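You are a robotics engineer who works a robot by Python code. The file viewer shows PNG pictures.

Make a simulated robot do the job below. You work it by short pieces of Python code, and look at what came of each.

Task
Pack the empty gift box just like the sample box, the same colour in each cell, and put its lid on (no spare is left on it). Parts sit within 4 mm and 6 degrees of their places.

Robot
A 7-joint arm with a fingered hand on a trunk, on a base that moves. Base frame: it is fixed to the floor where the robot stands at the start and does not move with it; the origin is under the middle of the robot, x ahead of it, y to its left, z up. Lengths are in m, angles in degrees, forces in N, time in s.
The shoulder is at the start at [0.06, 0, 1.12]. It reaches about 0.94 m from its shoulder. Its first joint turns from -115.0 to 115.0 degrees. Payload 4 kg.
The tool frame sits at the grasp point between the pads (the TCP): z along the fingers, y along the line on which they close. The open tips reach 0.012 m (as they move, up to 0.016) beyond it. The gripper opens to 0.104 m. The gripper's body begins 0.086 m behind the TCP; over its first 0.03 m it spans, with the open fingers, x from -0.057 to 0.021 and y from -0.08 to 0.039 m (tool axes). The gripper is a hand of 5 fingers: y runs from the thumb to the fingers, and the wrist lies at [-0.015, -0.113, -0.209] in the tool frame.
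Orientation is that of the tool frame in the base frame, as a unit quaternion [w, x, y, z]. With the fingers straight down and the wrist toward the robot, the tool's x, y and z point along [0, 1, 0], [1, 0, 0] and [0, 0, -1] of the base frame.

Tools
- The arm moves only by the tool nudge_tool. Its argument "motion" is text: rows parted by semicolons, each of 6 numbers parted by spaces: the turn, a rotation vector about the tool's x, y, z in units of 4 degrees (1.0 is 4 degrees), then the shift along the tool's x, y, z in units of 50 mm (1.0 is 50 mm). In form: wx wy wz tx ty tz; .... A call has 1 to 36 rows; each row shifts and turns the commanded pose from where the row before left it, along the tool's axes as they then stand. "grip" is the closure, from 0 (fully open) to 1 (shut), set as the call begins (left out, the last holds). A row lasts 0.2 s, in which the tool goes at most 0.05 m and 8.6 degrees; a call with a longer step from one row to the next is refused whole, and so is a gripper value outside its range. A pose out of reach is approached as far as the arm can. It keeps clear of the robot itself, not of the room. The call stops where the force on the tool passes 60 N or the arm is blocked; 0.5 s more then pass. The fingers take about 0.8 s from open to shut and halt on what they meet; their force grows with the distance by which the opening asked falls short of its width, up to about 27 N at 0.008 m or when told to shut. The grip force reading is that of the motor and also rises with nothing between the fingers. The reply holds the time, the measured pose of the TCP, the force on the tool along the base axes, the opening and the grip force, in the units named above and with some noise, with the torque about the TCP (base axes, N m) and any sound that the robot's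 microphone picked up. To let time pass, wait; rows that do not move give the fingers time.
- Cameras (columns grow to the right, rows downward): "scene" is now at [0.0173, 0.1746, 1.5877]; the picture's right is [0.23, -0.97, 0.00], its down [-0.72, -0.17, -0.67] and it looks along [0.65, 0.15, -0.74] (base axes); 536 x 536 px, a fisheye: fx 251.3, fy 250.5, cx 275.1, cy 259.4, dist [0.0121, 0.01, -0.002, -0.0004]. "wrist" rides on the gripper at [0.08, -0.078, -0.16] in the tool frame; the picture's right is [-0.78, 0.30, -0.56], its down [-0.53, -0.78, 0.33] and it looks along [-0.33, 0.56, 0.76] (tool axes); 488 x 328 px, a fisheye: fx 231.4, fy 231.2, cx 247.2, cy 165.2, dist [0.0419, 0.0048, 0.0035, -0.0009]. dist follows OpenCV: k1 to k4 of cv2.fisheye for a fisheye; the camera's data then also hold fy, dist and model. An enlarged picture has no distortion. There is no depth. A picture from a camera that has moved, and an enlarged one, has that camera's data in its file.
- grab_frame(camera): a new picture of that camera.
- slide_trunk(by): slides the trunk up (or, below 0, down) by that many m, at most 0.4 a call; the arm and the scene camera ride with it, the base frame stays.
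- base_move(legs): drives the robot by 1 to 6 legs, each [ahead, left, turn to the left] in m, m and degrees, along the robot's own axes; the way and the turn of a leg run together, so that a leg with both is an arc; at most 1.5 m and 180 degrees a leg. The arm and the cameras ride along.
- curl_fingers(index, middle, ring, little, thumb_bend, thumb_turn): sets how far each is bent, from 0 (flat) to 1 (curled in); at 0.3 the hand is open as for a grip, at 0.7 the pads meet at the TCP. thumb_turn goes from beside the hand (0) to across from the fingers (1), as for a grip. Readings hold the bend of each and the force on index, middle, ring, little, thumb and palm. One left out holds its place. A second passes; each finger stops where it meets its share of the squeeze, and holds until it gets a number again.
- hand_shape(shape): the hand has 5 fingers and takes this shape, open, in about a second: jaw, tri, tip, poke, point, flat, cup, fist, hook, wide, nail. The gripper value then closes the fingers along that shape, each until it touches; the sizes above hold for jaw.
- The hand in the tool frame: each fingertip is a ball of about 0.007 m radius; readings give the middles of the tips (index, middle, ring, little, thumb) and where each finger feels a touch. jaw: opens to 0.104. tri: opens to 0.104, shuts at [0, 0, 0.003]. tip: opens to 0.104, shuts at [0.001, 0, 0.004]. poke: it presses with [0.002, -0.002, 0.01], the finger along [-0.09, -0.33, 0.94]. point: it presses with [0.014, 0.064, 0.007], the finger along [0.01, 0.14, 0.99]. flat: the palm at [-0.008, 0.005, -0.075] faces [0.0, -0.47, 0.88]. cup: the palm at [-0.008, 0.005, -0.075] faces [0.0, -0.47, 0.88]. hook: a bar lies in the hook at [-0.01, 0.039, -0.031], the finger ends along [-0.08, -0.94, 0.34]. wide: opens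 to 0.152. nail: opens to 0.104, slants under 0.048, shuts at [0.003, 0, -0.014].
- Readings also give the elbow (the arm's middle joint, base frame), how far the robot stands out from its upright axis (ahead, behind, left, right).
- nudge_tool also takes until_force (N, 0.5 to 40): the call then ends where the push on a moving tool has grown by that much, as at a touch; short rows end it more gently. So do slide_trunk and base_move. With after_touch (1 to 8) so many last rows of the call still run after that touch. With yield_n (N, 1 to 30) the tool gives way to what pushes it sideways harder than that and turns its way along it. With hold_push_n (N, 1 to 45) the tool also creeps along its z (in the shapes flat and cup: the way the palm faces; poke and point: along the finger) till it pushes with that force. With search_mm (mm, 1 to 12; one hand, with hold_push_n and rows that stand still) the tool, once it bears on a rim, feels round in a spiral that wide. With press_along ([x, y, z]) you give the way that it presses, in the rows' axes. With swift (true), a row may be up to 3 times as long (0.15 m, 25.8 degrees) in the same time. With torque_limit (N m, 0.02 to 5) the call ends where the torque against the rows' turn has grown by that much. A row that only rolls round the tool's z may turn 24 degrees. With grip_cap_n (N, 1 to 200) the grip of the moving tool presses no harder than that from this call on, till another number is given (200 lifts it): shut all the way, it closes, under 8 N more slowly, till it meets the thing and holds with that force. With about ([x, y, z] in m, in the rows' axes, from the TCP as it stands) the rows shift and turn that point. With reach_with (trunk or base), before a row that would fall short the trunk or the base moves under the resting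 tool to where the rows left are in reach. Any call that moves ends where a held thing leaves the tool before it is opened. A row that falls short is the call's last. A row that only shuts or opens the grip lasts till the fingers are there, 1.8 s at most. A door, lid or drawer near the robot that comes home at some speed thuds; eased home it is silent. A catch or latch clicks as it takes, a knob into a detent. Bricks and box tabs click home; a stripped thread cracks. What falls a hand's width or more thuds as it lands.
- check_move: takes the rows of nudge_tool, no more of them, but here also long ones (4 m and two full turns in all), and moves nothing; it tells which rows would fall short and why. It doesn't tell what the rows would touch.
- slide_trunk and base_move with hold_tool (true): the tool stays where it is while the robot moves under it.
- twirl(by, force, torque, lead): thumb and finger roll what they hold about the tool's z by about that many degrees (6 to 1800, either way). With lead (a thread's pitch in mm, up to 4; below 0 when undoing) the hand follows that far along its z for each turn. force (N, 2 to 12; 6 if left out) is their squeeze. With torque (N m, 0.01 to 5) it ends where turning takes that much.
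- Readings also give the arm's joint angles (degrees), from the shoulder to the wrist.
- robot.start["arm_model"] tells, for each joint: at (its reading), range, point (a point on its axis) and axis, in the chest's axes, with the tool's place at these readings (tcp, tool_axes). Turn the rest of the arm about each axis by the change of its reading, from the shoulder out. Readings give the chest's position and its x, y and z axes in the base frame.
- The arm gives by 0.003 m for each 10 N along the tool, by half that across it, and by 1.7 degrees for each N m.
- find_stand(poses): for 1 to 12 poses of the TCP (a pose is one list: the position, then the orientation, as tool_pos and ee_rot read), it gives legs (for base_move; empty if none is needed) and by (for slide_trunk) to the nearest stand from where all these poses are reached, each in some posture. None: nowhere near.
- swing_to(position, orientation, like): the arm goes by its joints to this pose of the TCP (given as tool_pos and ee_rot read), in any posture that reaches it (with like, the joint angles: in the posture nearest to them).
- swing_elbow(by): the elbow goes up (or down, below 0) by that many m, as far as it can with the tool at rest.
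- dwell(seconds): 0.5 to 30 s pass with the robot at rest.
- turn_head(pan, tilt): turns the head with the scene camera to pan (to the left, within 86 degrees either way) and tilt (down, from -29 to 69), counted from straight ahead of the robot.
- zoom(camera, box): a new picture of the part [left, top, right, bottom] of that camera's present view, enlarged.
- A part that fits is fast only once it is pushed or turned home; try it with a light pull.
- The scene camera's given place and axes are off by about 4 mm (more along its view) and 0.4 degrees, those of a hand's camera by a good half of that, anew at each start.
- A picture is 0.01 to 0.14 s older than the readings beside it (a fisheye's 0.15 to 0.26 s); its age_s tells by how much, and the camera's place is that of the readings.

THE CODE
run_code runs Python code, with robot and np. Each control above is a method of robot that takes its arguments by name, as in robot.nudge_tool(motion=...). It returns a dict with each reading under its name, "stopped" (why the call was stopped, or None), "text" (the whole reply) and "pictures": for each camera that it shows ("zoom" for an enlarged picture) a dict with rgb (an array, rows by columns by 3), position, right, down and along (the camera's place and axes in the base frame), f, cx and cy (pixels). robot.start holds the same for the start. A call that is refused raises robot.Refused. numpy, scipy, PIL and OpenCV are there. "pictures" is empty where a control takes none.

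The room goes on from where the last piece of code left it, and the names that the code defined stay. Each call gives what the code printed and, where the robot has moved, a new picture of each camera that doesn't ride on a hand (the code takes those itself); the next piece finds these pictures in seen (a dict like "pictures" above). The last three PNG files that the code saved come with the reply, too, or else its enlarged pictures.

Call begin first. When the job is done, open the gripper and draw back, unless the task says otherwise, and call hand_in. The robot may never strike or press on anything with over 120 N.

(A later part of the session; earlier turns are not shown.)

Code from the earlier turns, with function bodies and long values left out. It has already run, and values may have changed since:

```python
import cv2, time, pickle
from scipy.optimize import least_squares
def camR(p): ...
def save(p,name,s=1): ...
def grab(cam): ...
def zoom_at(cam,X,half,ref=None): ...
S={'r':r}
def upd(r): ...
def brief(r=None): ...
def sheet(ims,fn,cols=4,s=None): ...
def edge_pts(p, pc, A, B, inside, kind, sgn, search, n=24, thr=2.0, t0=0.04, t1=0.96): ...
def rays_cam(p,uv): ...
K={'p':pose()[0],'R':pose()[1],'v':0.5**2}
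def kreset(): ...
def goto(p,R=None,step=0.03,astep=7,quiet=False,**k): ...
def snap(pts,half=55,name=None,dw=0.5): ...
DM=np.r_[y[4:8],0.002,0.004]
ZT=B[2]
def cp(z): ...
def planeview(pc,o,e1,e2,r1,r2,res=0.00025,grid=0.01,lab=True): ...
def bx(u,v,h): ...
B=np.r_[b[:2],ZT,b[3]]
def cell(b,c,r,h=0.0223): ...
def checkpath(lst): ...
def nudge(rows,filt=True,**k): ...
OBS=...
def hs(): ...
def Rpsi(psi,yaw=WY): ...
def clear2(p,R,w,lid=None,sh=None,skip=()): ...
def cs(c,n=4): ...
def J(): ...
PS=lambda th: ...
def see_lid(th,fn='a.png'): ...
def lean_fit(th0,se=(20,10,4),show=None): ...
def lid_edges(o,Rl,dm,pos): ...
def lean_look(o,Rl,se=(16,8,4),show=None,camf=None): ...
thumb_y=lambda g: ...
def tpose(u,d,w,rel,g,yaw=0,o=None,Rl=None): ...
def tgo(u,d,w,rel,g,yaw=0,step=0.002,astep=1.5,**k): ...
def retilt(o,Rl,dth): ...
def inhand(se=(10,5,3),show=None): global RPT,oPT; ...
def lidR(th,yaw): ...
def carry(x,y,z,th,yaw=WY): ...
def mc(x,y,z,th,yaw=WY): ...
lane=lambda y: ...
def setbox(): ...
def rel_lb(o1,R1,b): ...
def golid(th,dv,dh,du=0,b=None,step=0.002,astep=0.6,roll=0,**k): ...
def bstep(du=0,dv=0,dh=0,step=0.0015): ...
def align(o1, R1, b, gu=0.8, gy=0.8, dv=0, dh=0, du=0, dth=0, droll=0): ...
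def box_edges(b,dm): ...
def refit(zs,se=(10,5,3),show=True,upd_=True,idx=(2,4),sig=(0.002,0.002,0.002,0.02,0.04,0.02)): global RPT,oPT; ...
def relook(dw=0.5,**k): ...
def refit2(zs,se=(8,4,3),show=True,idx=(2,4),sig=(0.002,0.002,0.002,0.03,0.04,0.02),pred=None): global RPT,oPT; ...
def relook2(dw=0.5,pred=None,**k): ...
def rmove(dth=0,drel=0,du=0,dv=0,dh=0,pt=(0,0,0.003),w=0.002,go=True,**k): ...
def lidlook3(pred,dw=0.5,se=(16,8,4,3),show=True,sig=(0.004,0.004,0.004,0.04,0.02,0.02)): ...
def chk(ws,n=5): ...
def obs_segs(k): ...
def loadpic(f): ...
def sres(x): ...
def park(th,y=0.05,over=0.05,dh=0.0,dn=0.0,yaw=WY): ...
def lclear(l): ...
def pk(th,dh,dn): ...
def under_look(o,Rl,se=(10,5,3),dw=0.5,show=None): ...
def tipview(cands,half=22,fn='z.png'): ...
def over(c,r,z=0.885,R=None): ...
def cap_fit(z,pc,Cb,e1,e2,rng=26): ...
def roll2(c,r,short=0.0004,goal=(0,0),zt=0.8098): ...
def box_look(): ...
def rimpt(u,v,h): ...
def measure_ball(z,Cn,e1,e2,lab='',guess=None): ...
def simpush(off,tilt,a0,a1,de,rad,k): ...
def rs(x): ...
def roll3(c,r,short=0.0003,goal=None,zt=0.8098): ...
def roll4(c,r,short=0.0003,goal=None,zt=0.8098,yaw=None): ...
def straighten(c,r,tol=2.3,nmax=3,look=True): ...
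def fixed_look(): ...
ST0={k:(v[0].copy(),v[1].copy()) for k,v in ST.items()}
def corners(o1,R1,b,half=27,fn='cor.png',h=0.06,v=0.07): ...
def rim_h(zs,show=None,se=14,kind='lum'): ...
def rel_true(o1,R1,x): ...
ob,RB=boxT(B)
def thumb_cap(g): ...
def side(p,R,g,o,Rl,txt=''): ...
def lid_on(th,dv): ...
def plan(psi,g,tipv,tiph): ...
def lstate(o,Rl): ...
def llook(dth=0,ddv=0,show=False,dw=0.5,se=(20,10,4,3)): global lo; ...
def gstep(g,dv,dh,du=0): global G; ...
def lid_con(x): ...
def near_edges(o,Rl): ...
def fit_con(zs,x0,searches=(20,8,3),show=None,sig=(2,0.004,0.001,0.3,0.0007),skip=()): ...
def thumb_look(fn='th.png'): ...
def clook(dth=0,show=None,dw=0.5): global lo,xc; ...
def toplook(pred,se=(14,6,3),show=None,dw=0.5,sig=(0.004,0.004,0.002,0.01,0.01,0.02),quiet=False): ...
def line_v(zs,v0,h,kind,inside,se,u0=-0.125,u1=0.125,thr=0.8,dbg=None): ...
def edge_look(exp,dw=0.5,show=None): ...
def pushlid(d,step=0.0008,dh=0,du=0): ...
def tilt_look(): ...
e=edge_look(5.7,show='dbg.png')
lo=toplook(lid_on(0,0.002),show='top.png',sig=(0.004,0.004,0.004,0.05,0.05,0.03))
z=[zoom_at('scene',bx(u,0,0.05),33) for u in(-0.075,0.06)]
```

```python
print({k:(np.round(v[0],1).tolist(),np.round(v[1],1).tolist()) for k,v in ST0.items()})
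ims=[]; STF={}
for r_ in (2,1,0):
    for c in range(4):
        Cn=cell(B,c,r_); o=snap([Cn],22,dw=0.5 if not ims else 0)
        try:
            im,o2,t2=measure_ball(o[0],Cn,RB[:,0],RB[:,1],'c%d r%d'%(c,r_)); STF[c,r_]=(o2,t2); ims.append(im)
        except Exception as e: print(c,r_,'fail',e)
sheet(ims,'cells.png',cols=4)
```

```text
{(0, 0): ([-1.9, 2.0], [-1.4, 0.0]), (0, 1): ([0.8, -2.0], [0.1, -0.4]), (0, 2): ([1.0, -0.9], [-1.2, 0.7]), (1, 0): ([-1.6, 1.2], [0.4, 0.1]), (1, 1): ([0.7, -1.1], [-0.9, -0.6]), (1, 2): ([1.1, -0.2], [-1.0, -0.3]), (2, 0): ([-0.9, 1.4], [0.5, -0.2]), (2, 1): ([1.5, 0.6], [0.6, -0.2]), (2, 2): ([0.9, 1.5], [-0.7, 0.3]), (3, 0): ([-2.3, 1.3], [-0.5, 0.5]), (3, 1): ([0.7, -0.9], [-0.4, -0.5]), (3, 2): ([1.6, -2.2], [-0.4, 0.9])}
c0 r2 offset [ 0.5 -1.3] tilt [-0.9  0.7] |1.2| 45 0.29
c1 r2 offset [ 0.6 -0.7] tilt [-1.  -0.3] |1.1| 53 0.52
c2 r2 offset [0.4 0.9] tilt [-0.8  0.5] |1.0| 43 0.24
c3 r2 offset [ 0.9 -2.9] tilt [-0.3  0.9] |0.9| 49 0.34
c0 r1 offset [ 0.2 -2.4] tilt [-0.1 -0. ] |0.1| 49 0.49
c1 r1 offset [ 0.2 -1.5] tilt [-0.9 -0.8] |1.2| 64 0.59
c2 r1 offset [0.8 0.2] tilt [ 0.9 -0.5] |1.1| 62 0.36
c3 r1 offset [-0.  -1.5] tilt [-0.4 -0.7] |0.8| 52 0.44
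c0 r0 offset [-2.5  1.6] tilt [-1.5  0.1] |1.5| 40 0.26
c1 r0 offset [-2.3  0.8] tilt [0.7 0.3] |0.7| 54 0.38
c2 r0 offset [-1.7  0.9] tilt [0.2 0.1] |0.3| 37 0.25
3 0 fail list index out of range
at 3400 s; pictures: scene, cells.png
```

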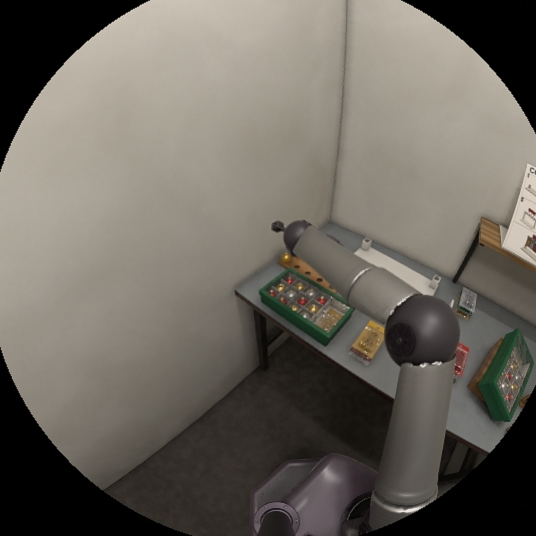

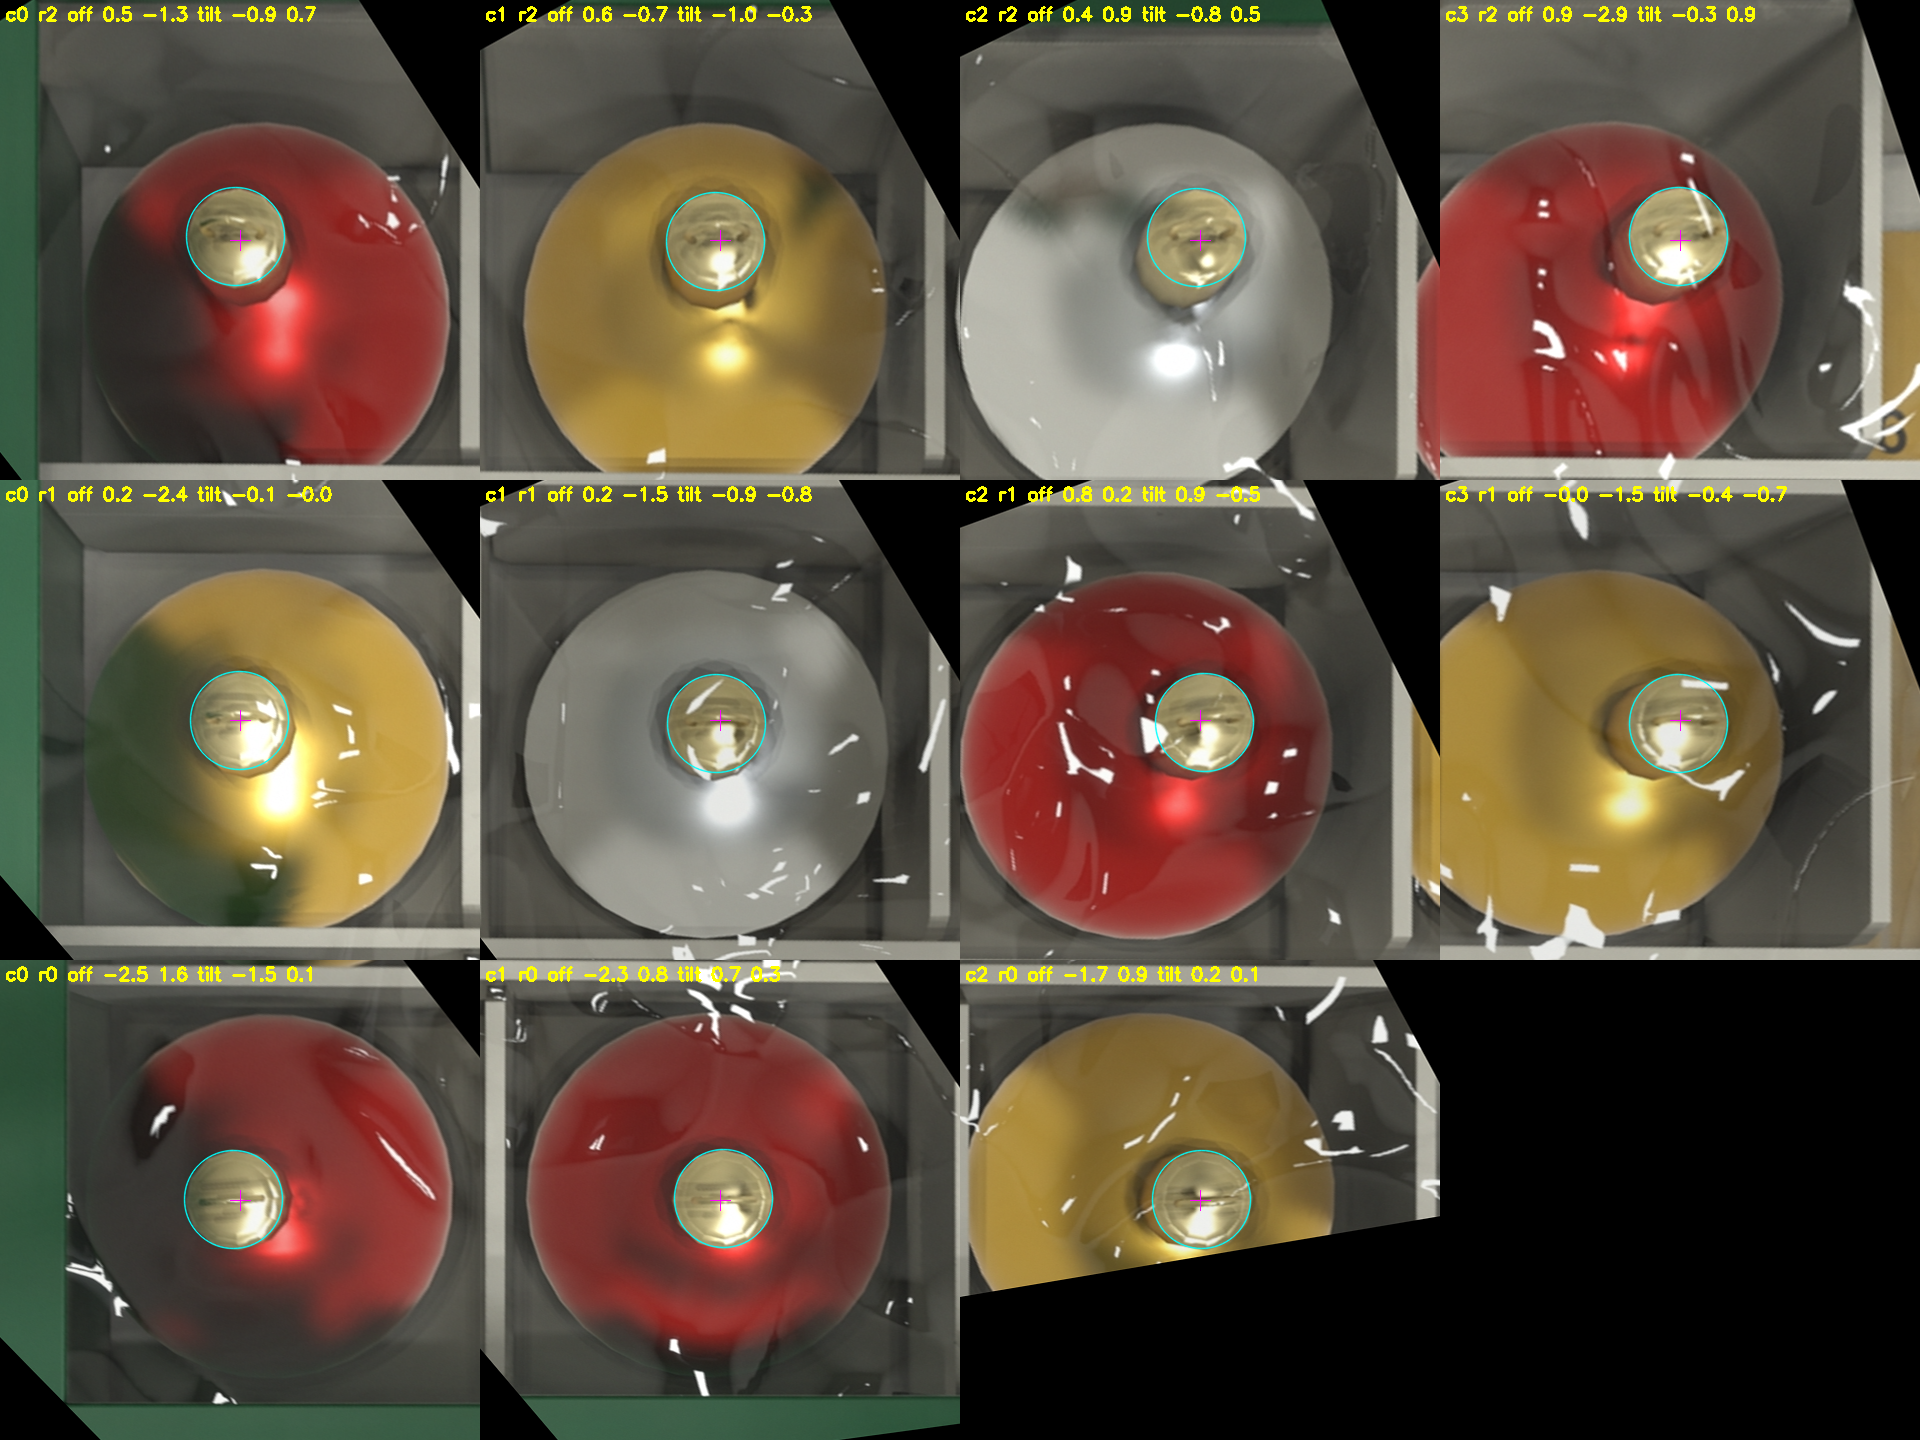

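```python
bstep(40,-70,10,step=0.02); ims=[]
for c in (2,3):
    Cn=cell(B,c,0); o=snap([Cn],22,dw=0.5); im,o2,t2=measure_ball(o[0],Cn,RB[:,0],RB[:,1],'c%d r0'%c); STF[c,0]=(o2,t2); ims.append(im)
sheet(ims,'cells.png',cols=2)
ws=[(np.array([0.38,0.60,1.02]),Rpsi(45,3.3)),(np.array([0.31,0.60,0.90]),Rpsi(62,3.3))]
checkpath(ws)
for p,R in ws: print(cs(clear2(p,R,0.03)[0],3))
```

```text
c2 r0 offset [-1.5  0.8] tilt [ 0.4 -0.1] |0.4| 46 0.28
c3 r0 offset [-3.1  0.4] tilt [-0.3  0.8] |0.9| 40 0.26
4 every row is in reach
fingertips at the last pose, as now bent (base frame): [[0.312, 0.602, 0.901], [0.267, 0.589, 0.92], [0.259, 0.573, 0.921], [0.253, 0.56, 0.923], [0.271, 0.604, 0.918]]
[('box', 177), ('gold', 232), ('table', 233)]
[('box', 88), ('table', 121), ('gold', 179)]
at 3403 s; pictures: scene, cells.png
```

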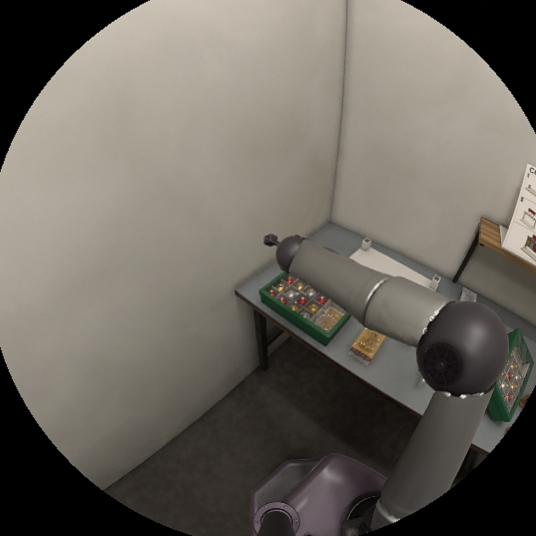

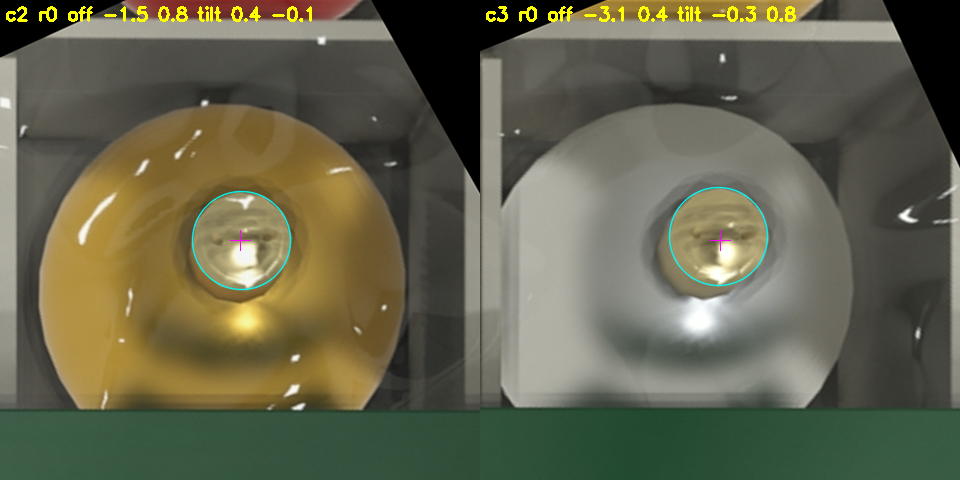

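```python
for p,R in ws: goto(p,R,step=0.02,astep=4)
J()
zs=snap([bx(-0.12,-0.077,0.03),bx(0.0,-0.077,0.03),bx(0.12,-0.077,0.03)],45)
def line_h(zs,v0,h,kind,inside,se,thr=0.8,dbg=None,u0=-0.135,u1=0.135):
    out=[]; A,Bq=bx(u0,v0,h),bx(u1,v0,h)
    for i,z in enumerate(zs):
        pc=cp(z); uv=edge_pts(z,pc,A,Bq,np.array([0,0,inside*1.]),kind,1,se,n=90,thr=thr,t0=0,t1=1)
        if len(uv)<3: continue
        d=rays_cam(z,uv)@camR(pc).T; c=pc['position']; X=c+(((A-c)@RB[:,1])/(d@RB[:,1]))[:,None]*d; out.append(((X-ob)@RB)[:,[0,2]])
        for u in uv: cv2.circle(dbg[i],(int(u[0]+.5),int(u[1]+.5)),1,(255,255,0),-1)
    q=np.concatenate(out)*1e3
    s=least_squares(lambda x:x[0]+x[1]*q[:,0]/140-q[:,1],[np.median(q[:,1]),0],loss='cauchy',f_scale=0.1)
    return np.array([s.x[0]-s.x[1],s.x[0]+s.x[1]]).round(2),len(q),round(np.median(abs(s.fun)),2)
dbg=[np.clip((z['rgb']/255.)**0.65*300,0,255).astype(np.uint8).copy() for z in zs]
print('cam',(cp(zs[0])['position']-ob)@RB*1e3)
print('box foot',line_h(zs,-DM[1]/2,0,'green',1,14,dbg=dbg))
print('skirt bottom',line_h(zs,-DM[1]/2-0.0027,0.0371,'lum',1,10,thr=0.3,dbg=dbg))
print('lid top edge',line_h(zs,-DM[1]/2-0.0027,0.0586,'lum',1,10,thr=0.3,dbg=dbg))
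sheet(dbg,'dbg.png',cols=3,s=1.3); save(S['w'],'w.png',2)
```

```text
t3405 p [0.3787 0.6004 1.0222] yaw 3.4 z [ 0.704  0.034 -0.709] F [0.1, 0.2, -0.1] T [0.0, 0.02, -0.01] w 0.0 gf 0.1 ff [0.0, 0.1, 0.1, 0.0, 0.1, 0.0] stop None
t3408 p [0.31   0.5999 0.9   ] yaw 3.8 z [ 0.882  0.05  -0.468] F [-0.3, 1.2, 0.5] T [0.02, -0.03, -0.04] w 0.0 gf 0.1 ff [0.0, 0.0, 0.0, 0.1, 0.0, 0.0] stop None
   j [-76.8, 48.0, 13.2, 101.9, 74.3, -102.6, -32.7] el [0.111, 0.3872, 1.1944] chest [-0.0024, 0.1348, 0.9608]
cam [ -26.5157 -319.7914  146.6357]
box foot (array([-0.01, -0.14]), 99, np.float64(0.04))
skirt bottom (array([37.85, 37.72]), 102, np.float64(0.01))
lid top edge (array([59.36, 59.33]), 93, np.float64(0.02))
at 3408 s; pictures: scene, dbg.png, w.png
```

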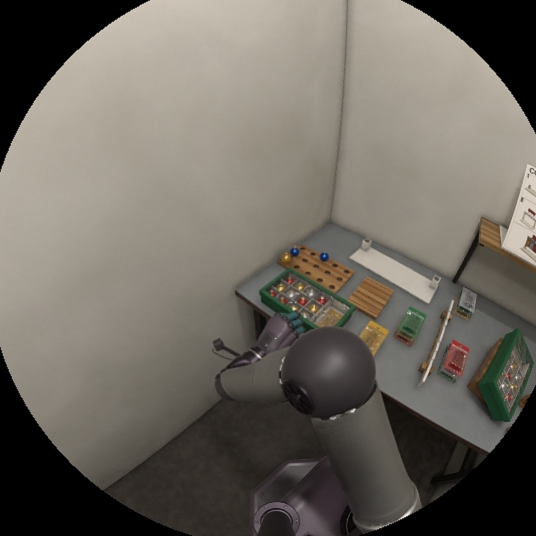

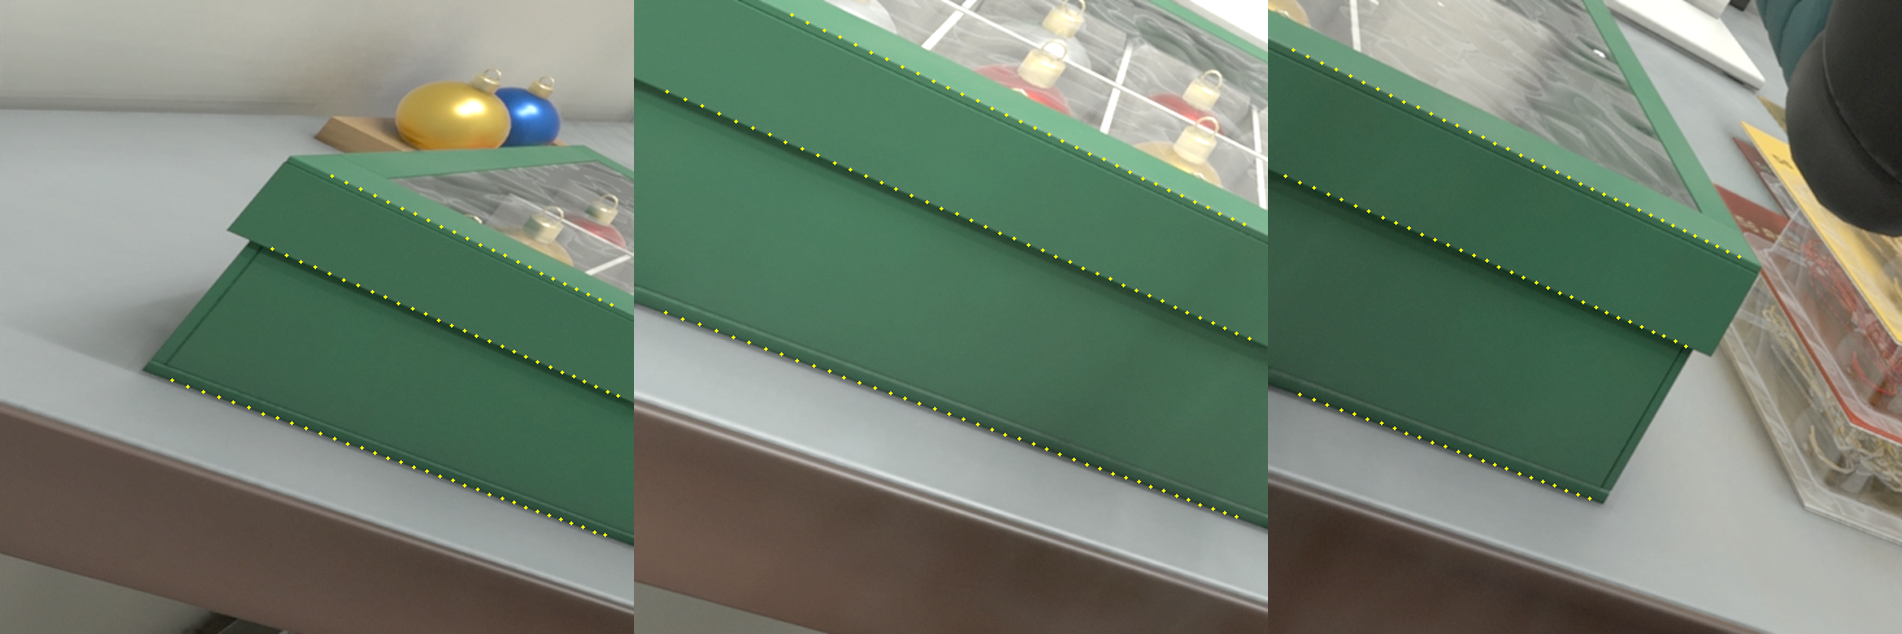

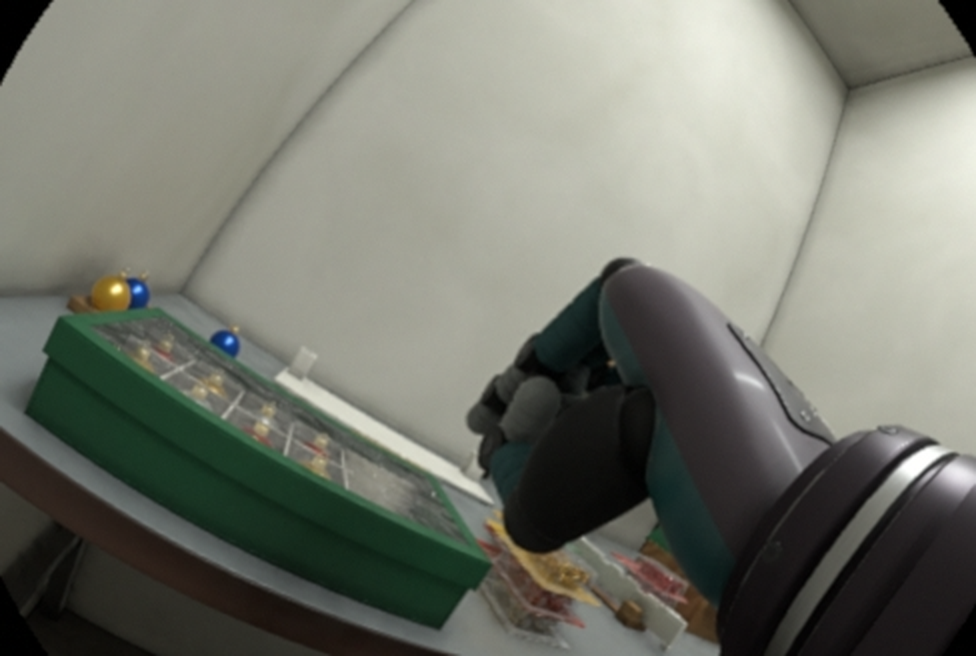

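```python
ws=[(np.array([0.30,0.55,1.05]),Rpsi(50,3.3))]
checkpath(ws); goto(*ws[0],step=0.02,astep=4)
upd(robot.hand_shape(shape='jaw')); kreset(); r=nudge([[0]*6]*3,grip=0.0)
r=upd(robot.base_move(legs=[[-0.2,0,0]])); kreset(); brief(); print(r['robot x, y, heading'],r['stopped'])
upd(robot.slide_trunk(by=0.15)); kreset()
upd(robot.turn_head(pan=15,tilt=38))
print(OBS['sample'][0])
p=grab('scene'); a=zoom_at('scene',OBS['sample'][0],46,p); b_=zoom_at('scene',bx(0,0,0.04),46,p)
sheet([a,b_],'cmp.png',cols=2,s=1.7)
```

```text
2 every row is in reach
fingertips at the last pose, as now bent (base frame): [[0.302, 0.553, 1.049], [0.262, 0.54, 1.078], [0.254, 0.523, 1.08], [0.249, 0.511, 1.084], [0.266, 0.555, 1.074]]
t3410 p [0.2984 0.5521 1.0495] yaw 3.2 z [ 0.768  0.037 -0.639] F [-0.2, 0.6, 0.9] T [0.0, -0.02, -0.01] w 0.0 gf 0.1 ff [0.0, 0.0, 0.1, 0.0, 0.0, 0.1] stop None
t3414 p [0.0987 0.5487 1.05  ] yaw 3.3 z [ 0.769  0.038 -0.638] F [-0.3, 0.0, 0.0] T [-0.01, 0.0, -0.03] w 0.0974 gf 0.1 ff [0.1, 0.0, 0.1, 0.0, 0.0, 0.0] stop None
[-0.201, 0.1285, 0.9] None
[ 0.6487 -0.053   0.8277]
at 3421 s; pictures: scene, cmp.png
```

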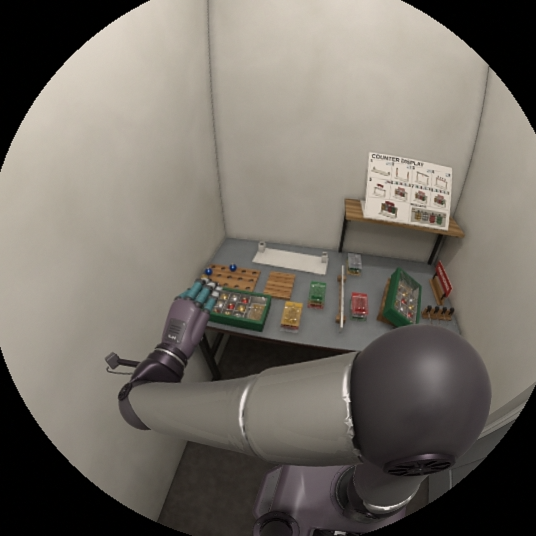

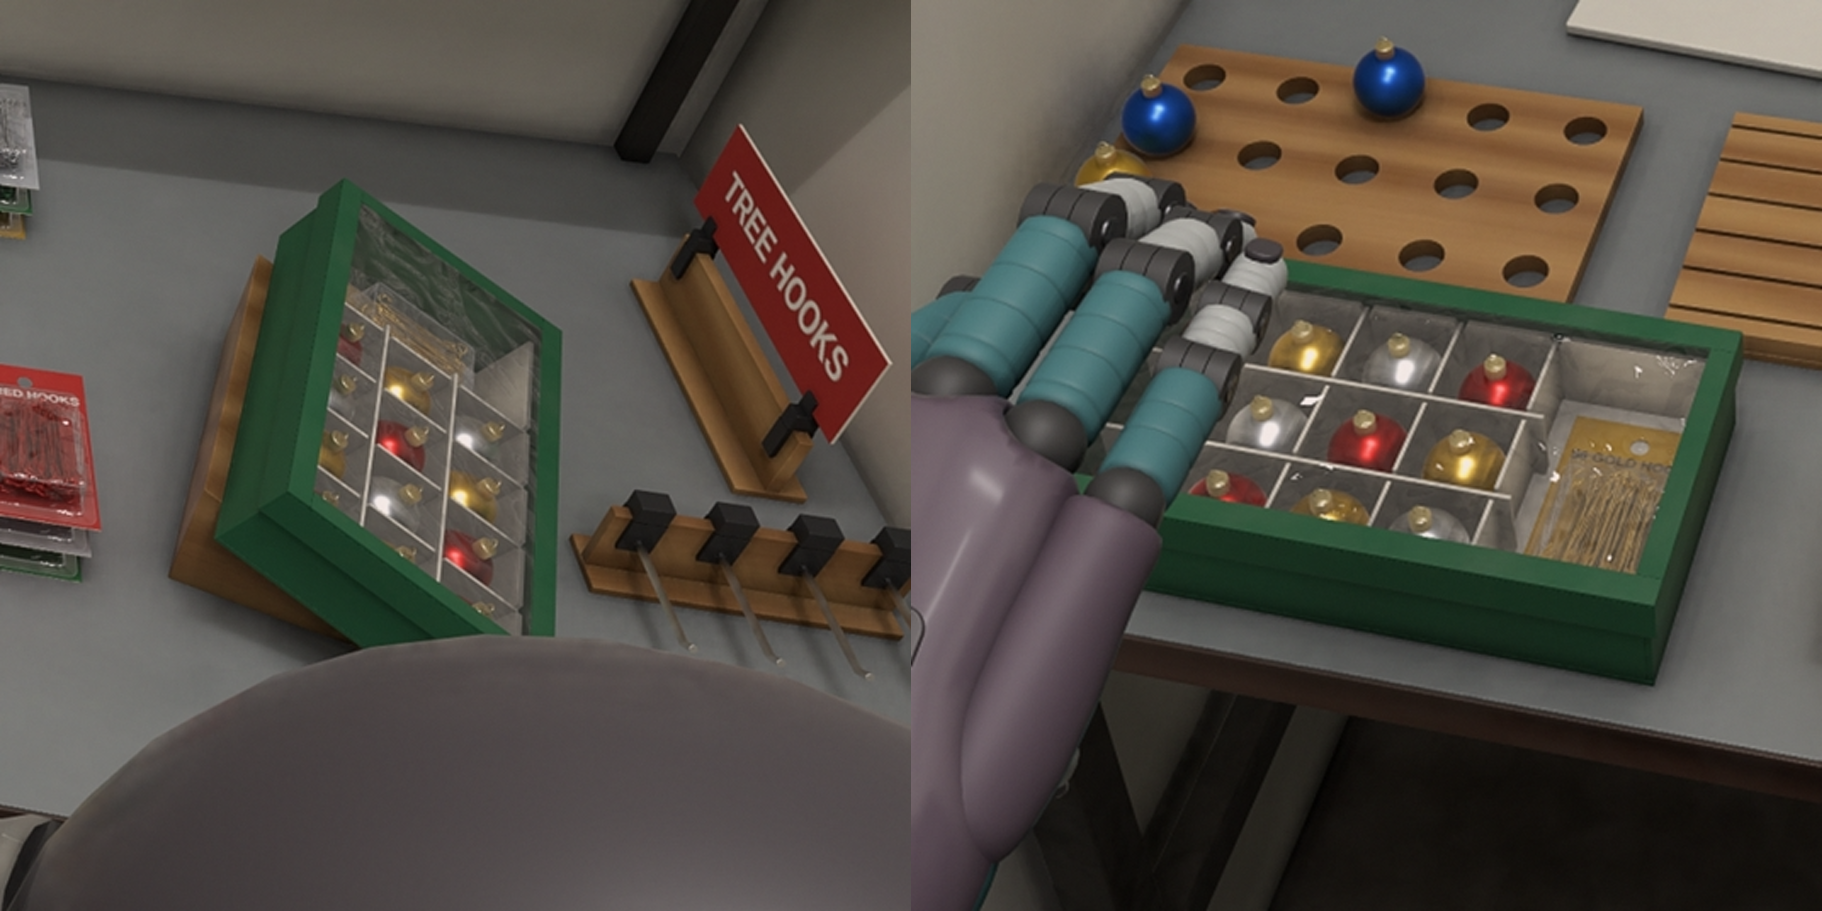

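```python
upd(robot.dwell(seconds=10))
goto(K['p']+[-0.05,0.0,-0.22],step=0.02)
p=grab('scene'); s0=robot.start['pictures']['scene']
a=planeview(s0,np.array([0.65,0.25,ZT+0.02]),np.array([0,-1.,0]),np.array([1.,0,0]),(-0.68,0.68),(-0.36,0.36),0.001,0)
b_=planeview(p,np.array([0.65,0.25,ZT+0.02]),np.array([0,-1.,0]),np.array([1.,0,0]),(-0.68,0.68),(-0.36,0.36),0.001,0)
sheet([a,b_],'cmp.png',cols=1)
save(zoom_at('scene',bx(0.0,0.03,0.04),48,p),'fin.png',2)
```

```text
t3437 p [0.049  0.5481 0.9802] yaw 3.1 z [ 0.771  0.04  -0.636] F [0.7, 0.0, -0.7] T [-0.03, 0.01, -0.02] w 0.0974 gf 0.1 ff [0.1, 0.0, 0.0, 0.0, 0.1, 0.0] stop None
at 3440 s; pictures: scene, cmp.png, fin.png
```

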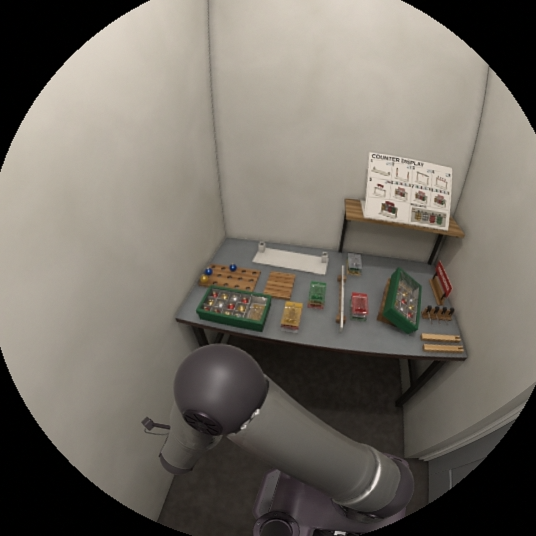

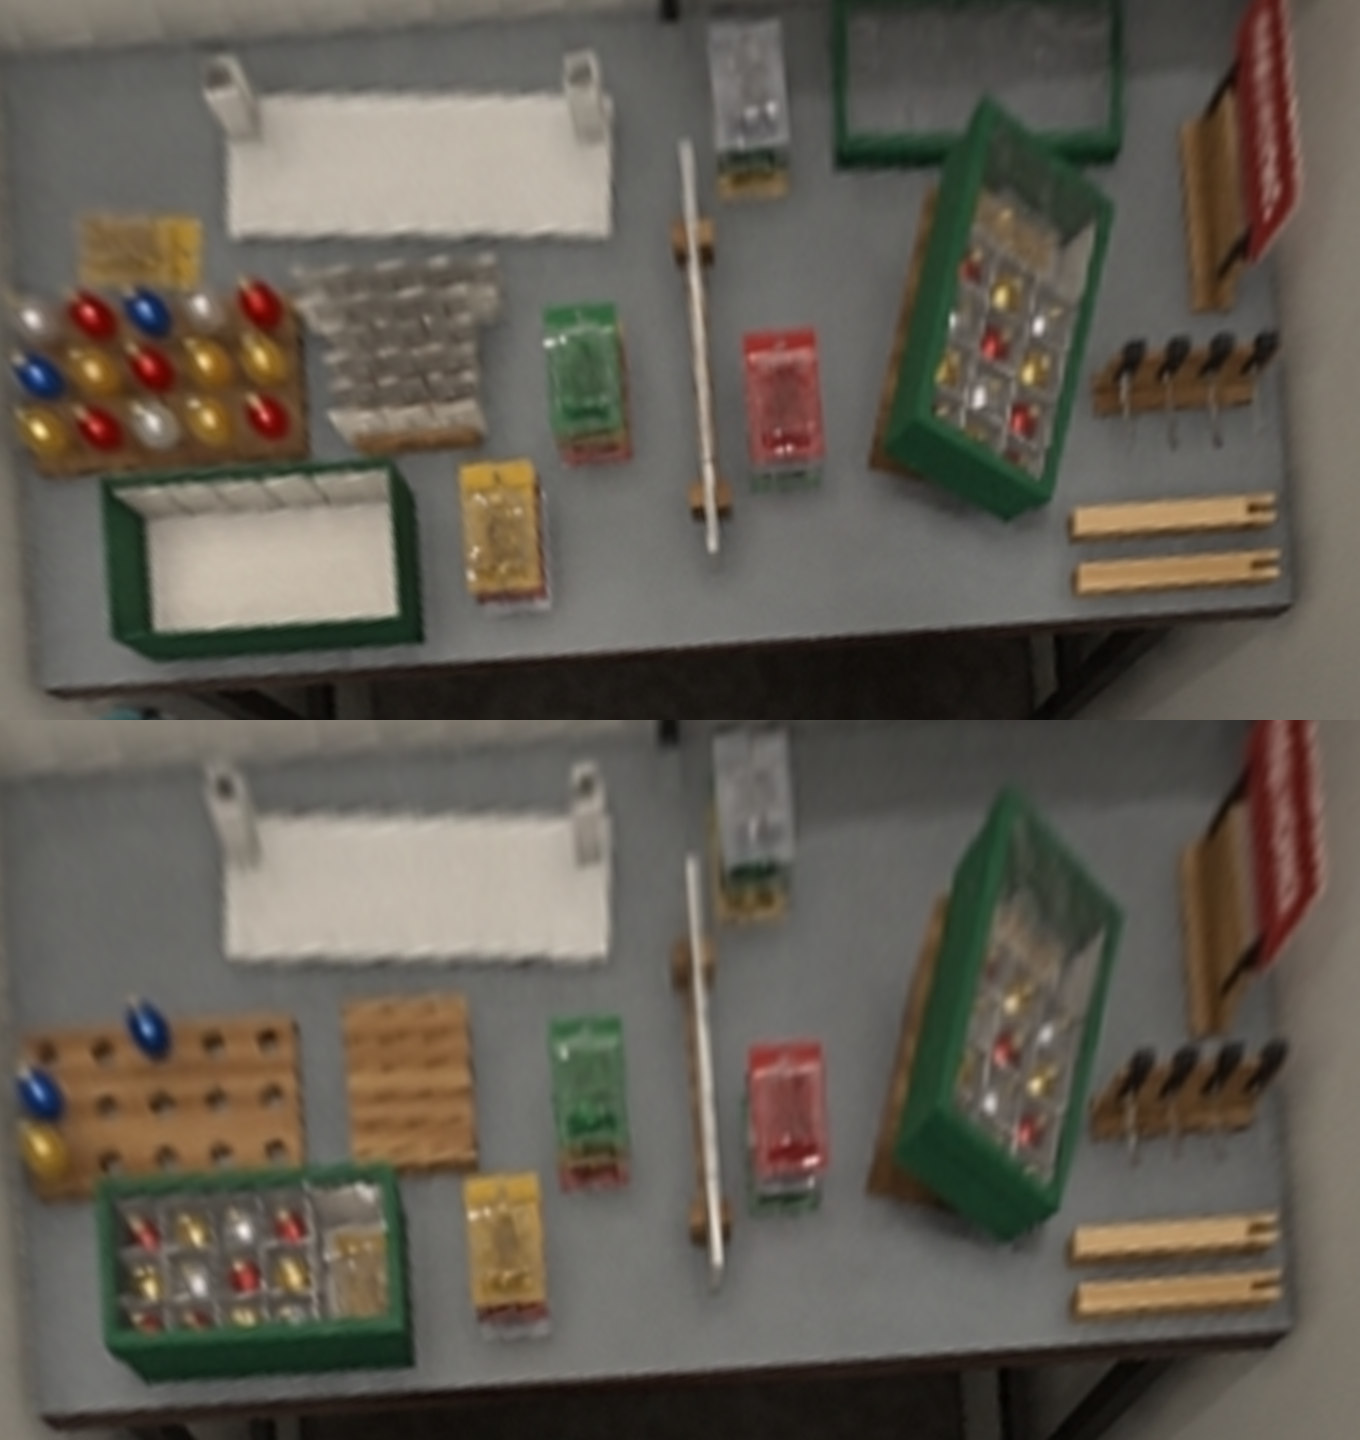

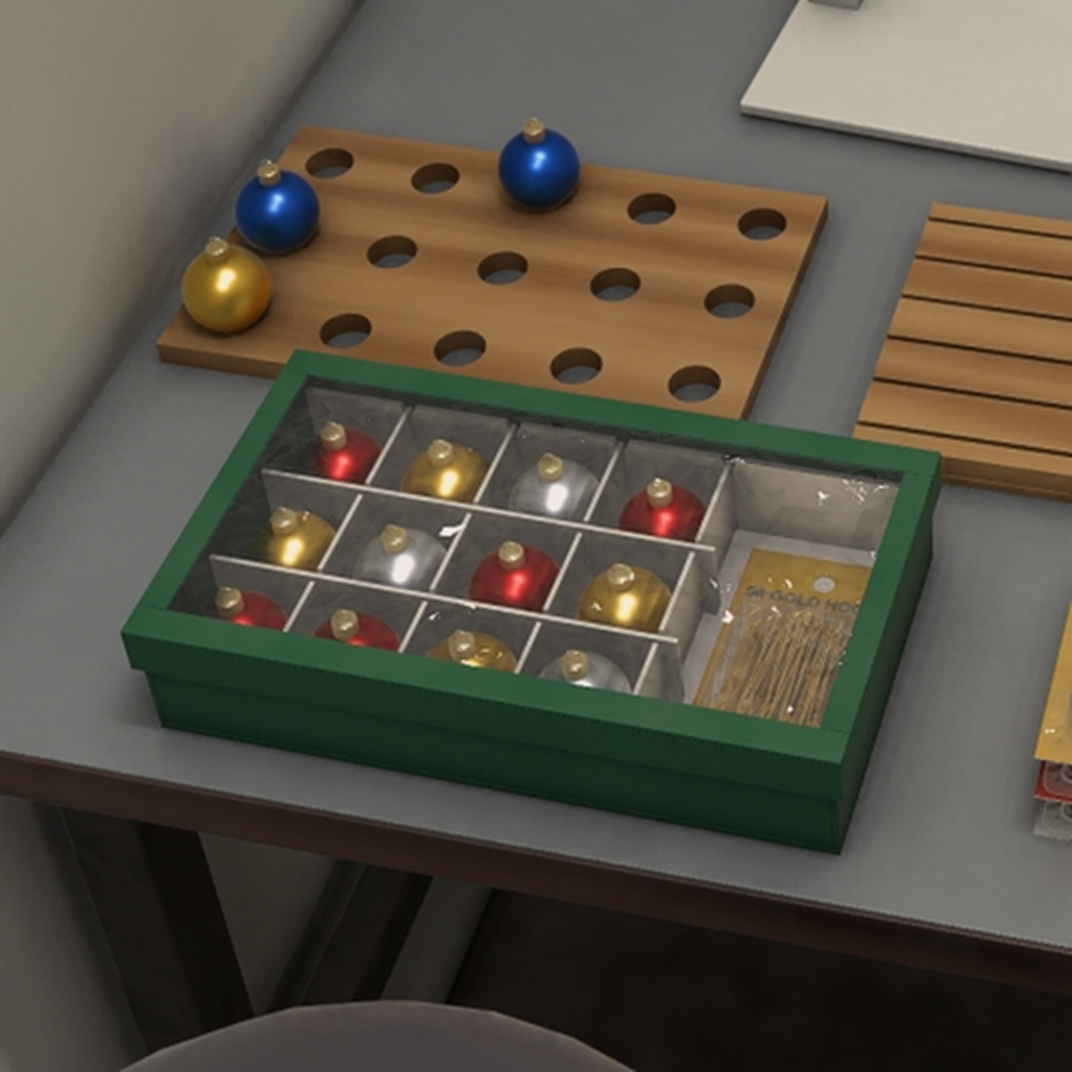

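Request:
hand_in()

```text
Handed in.
```

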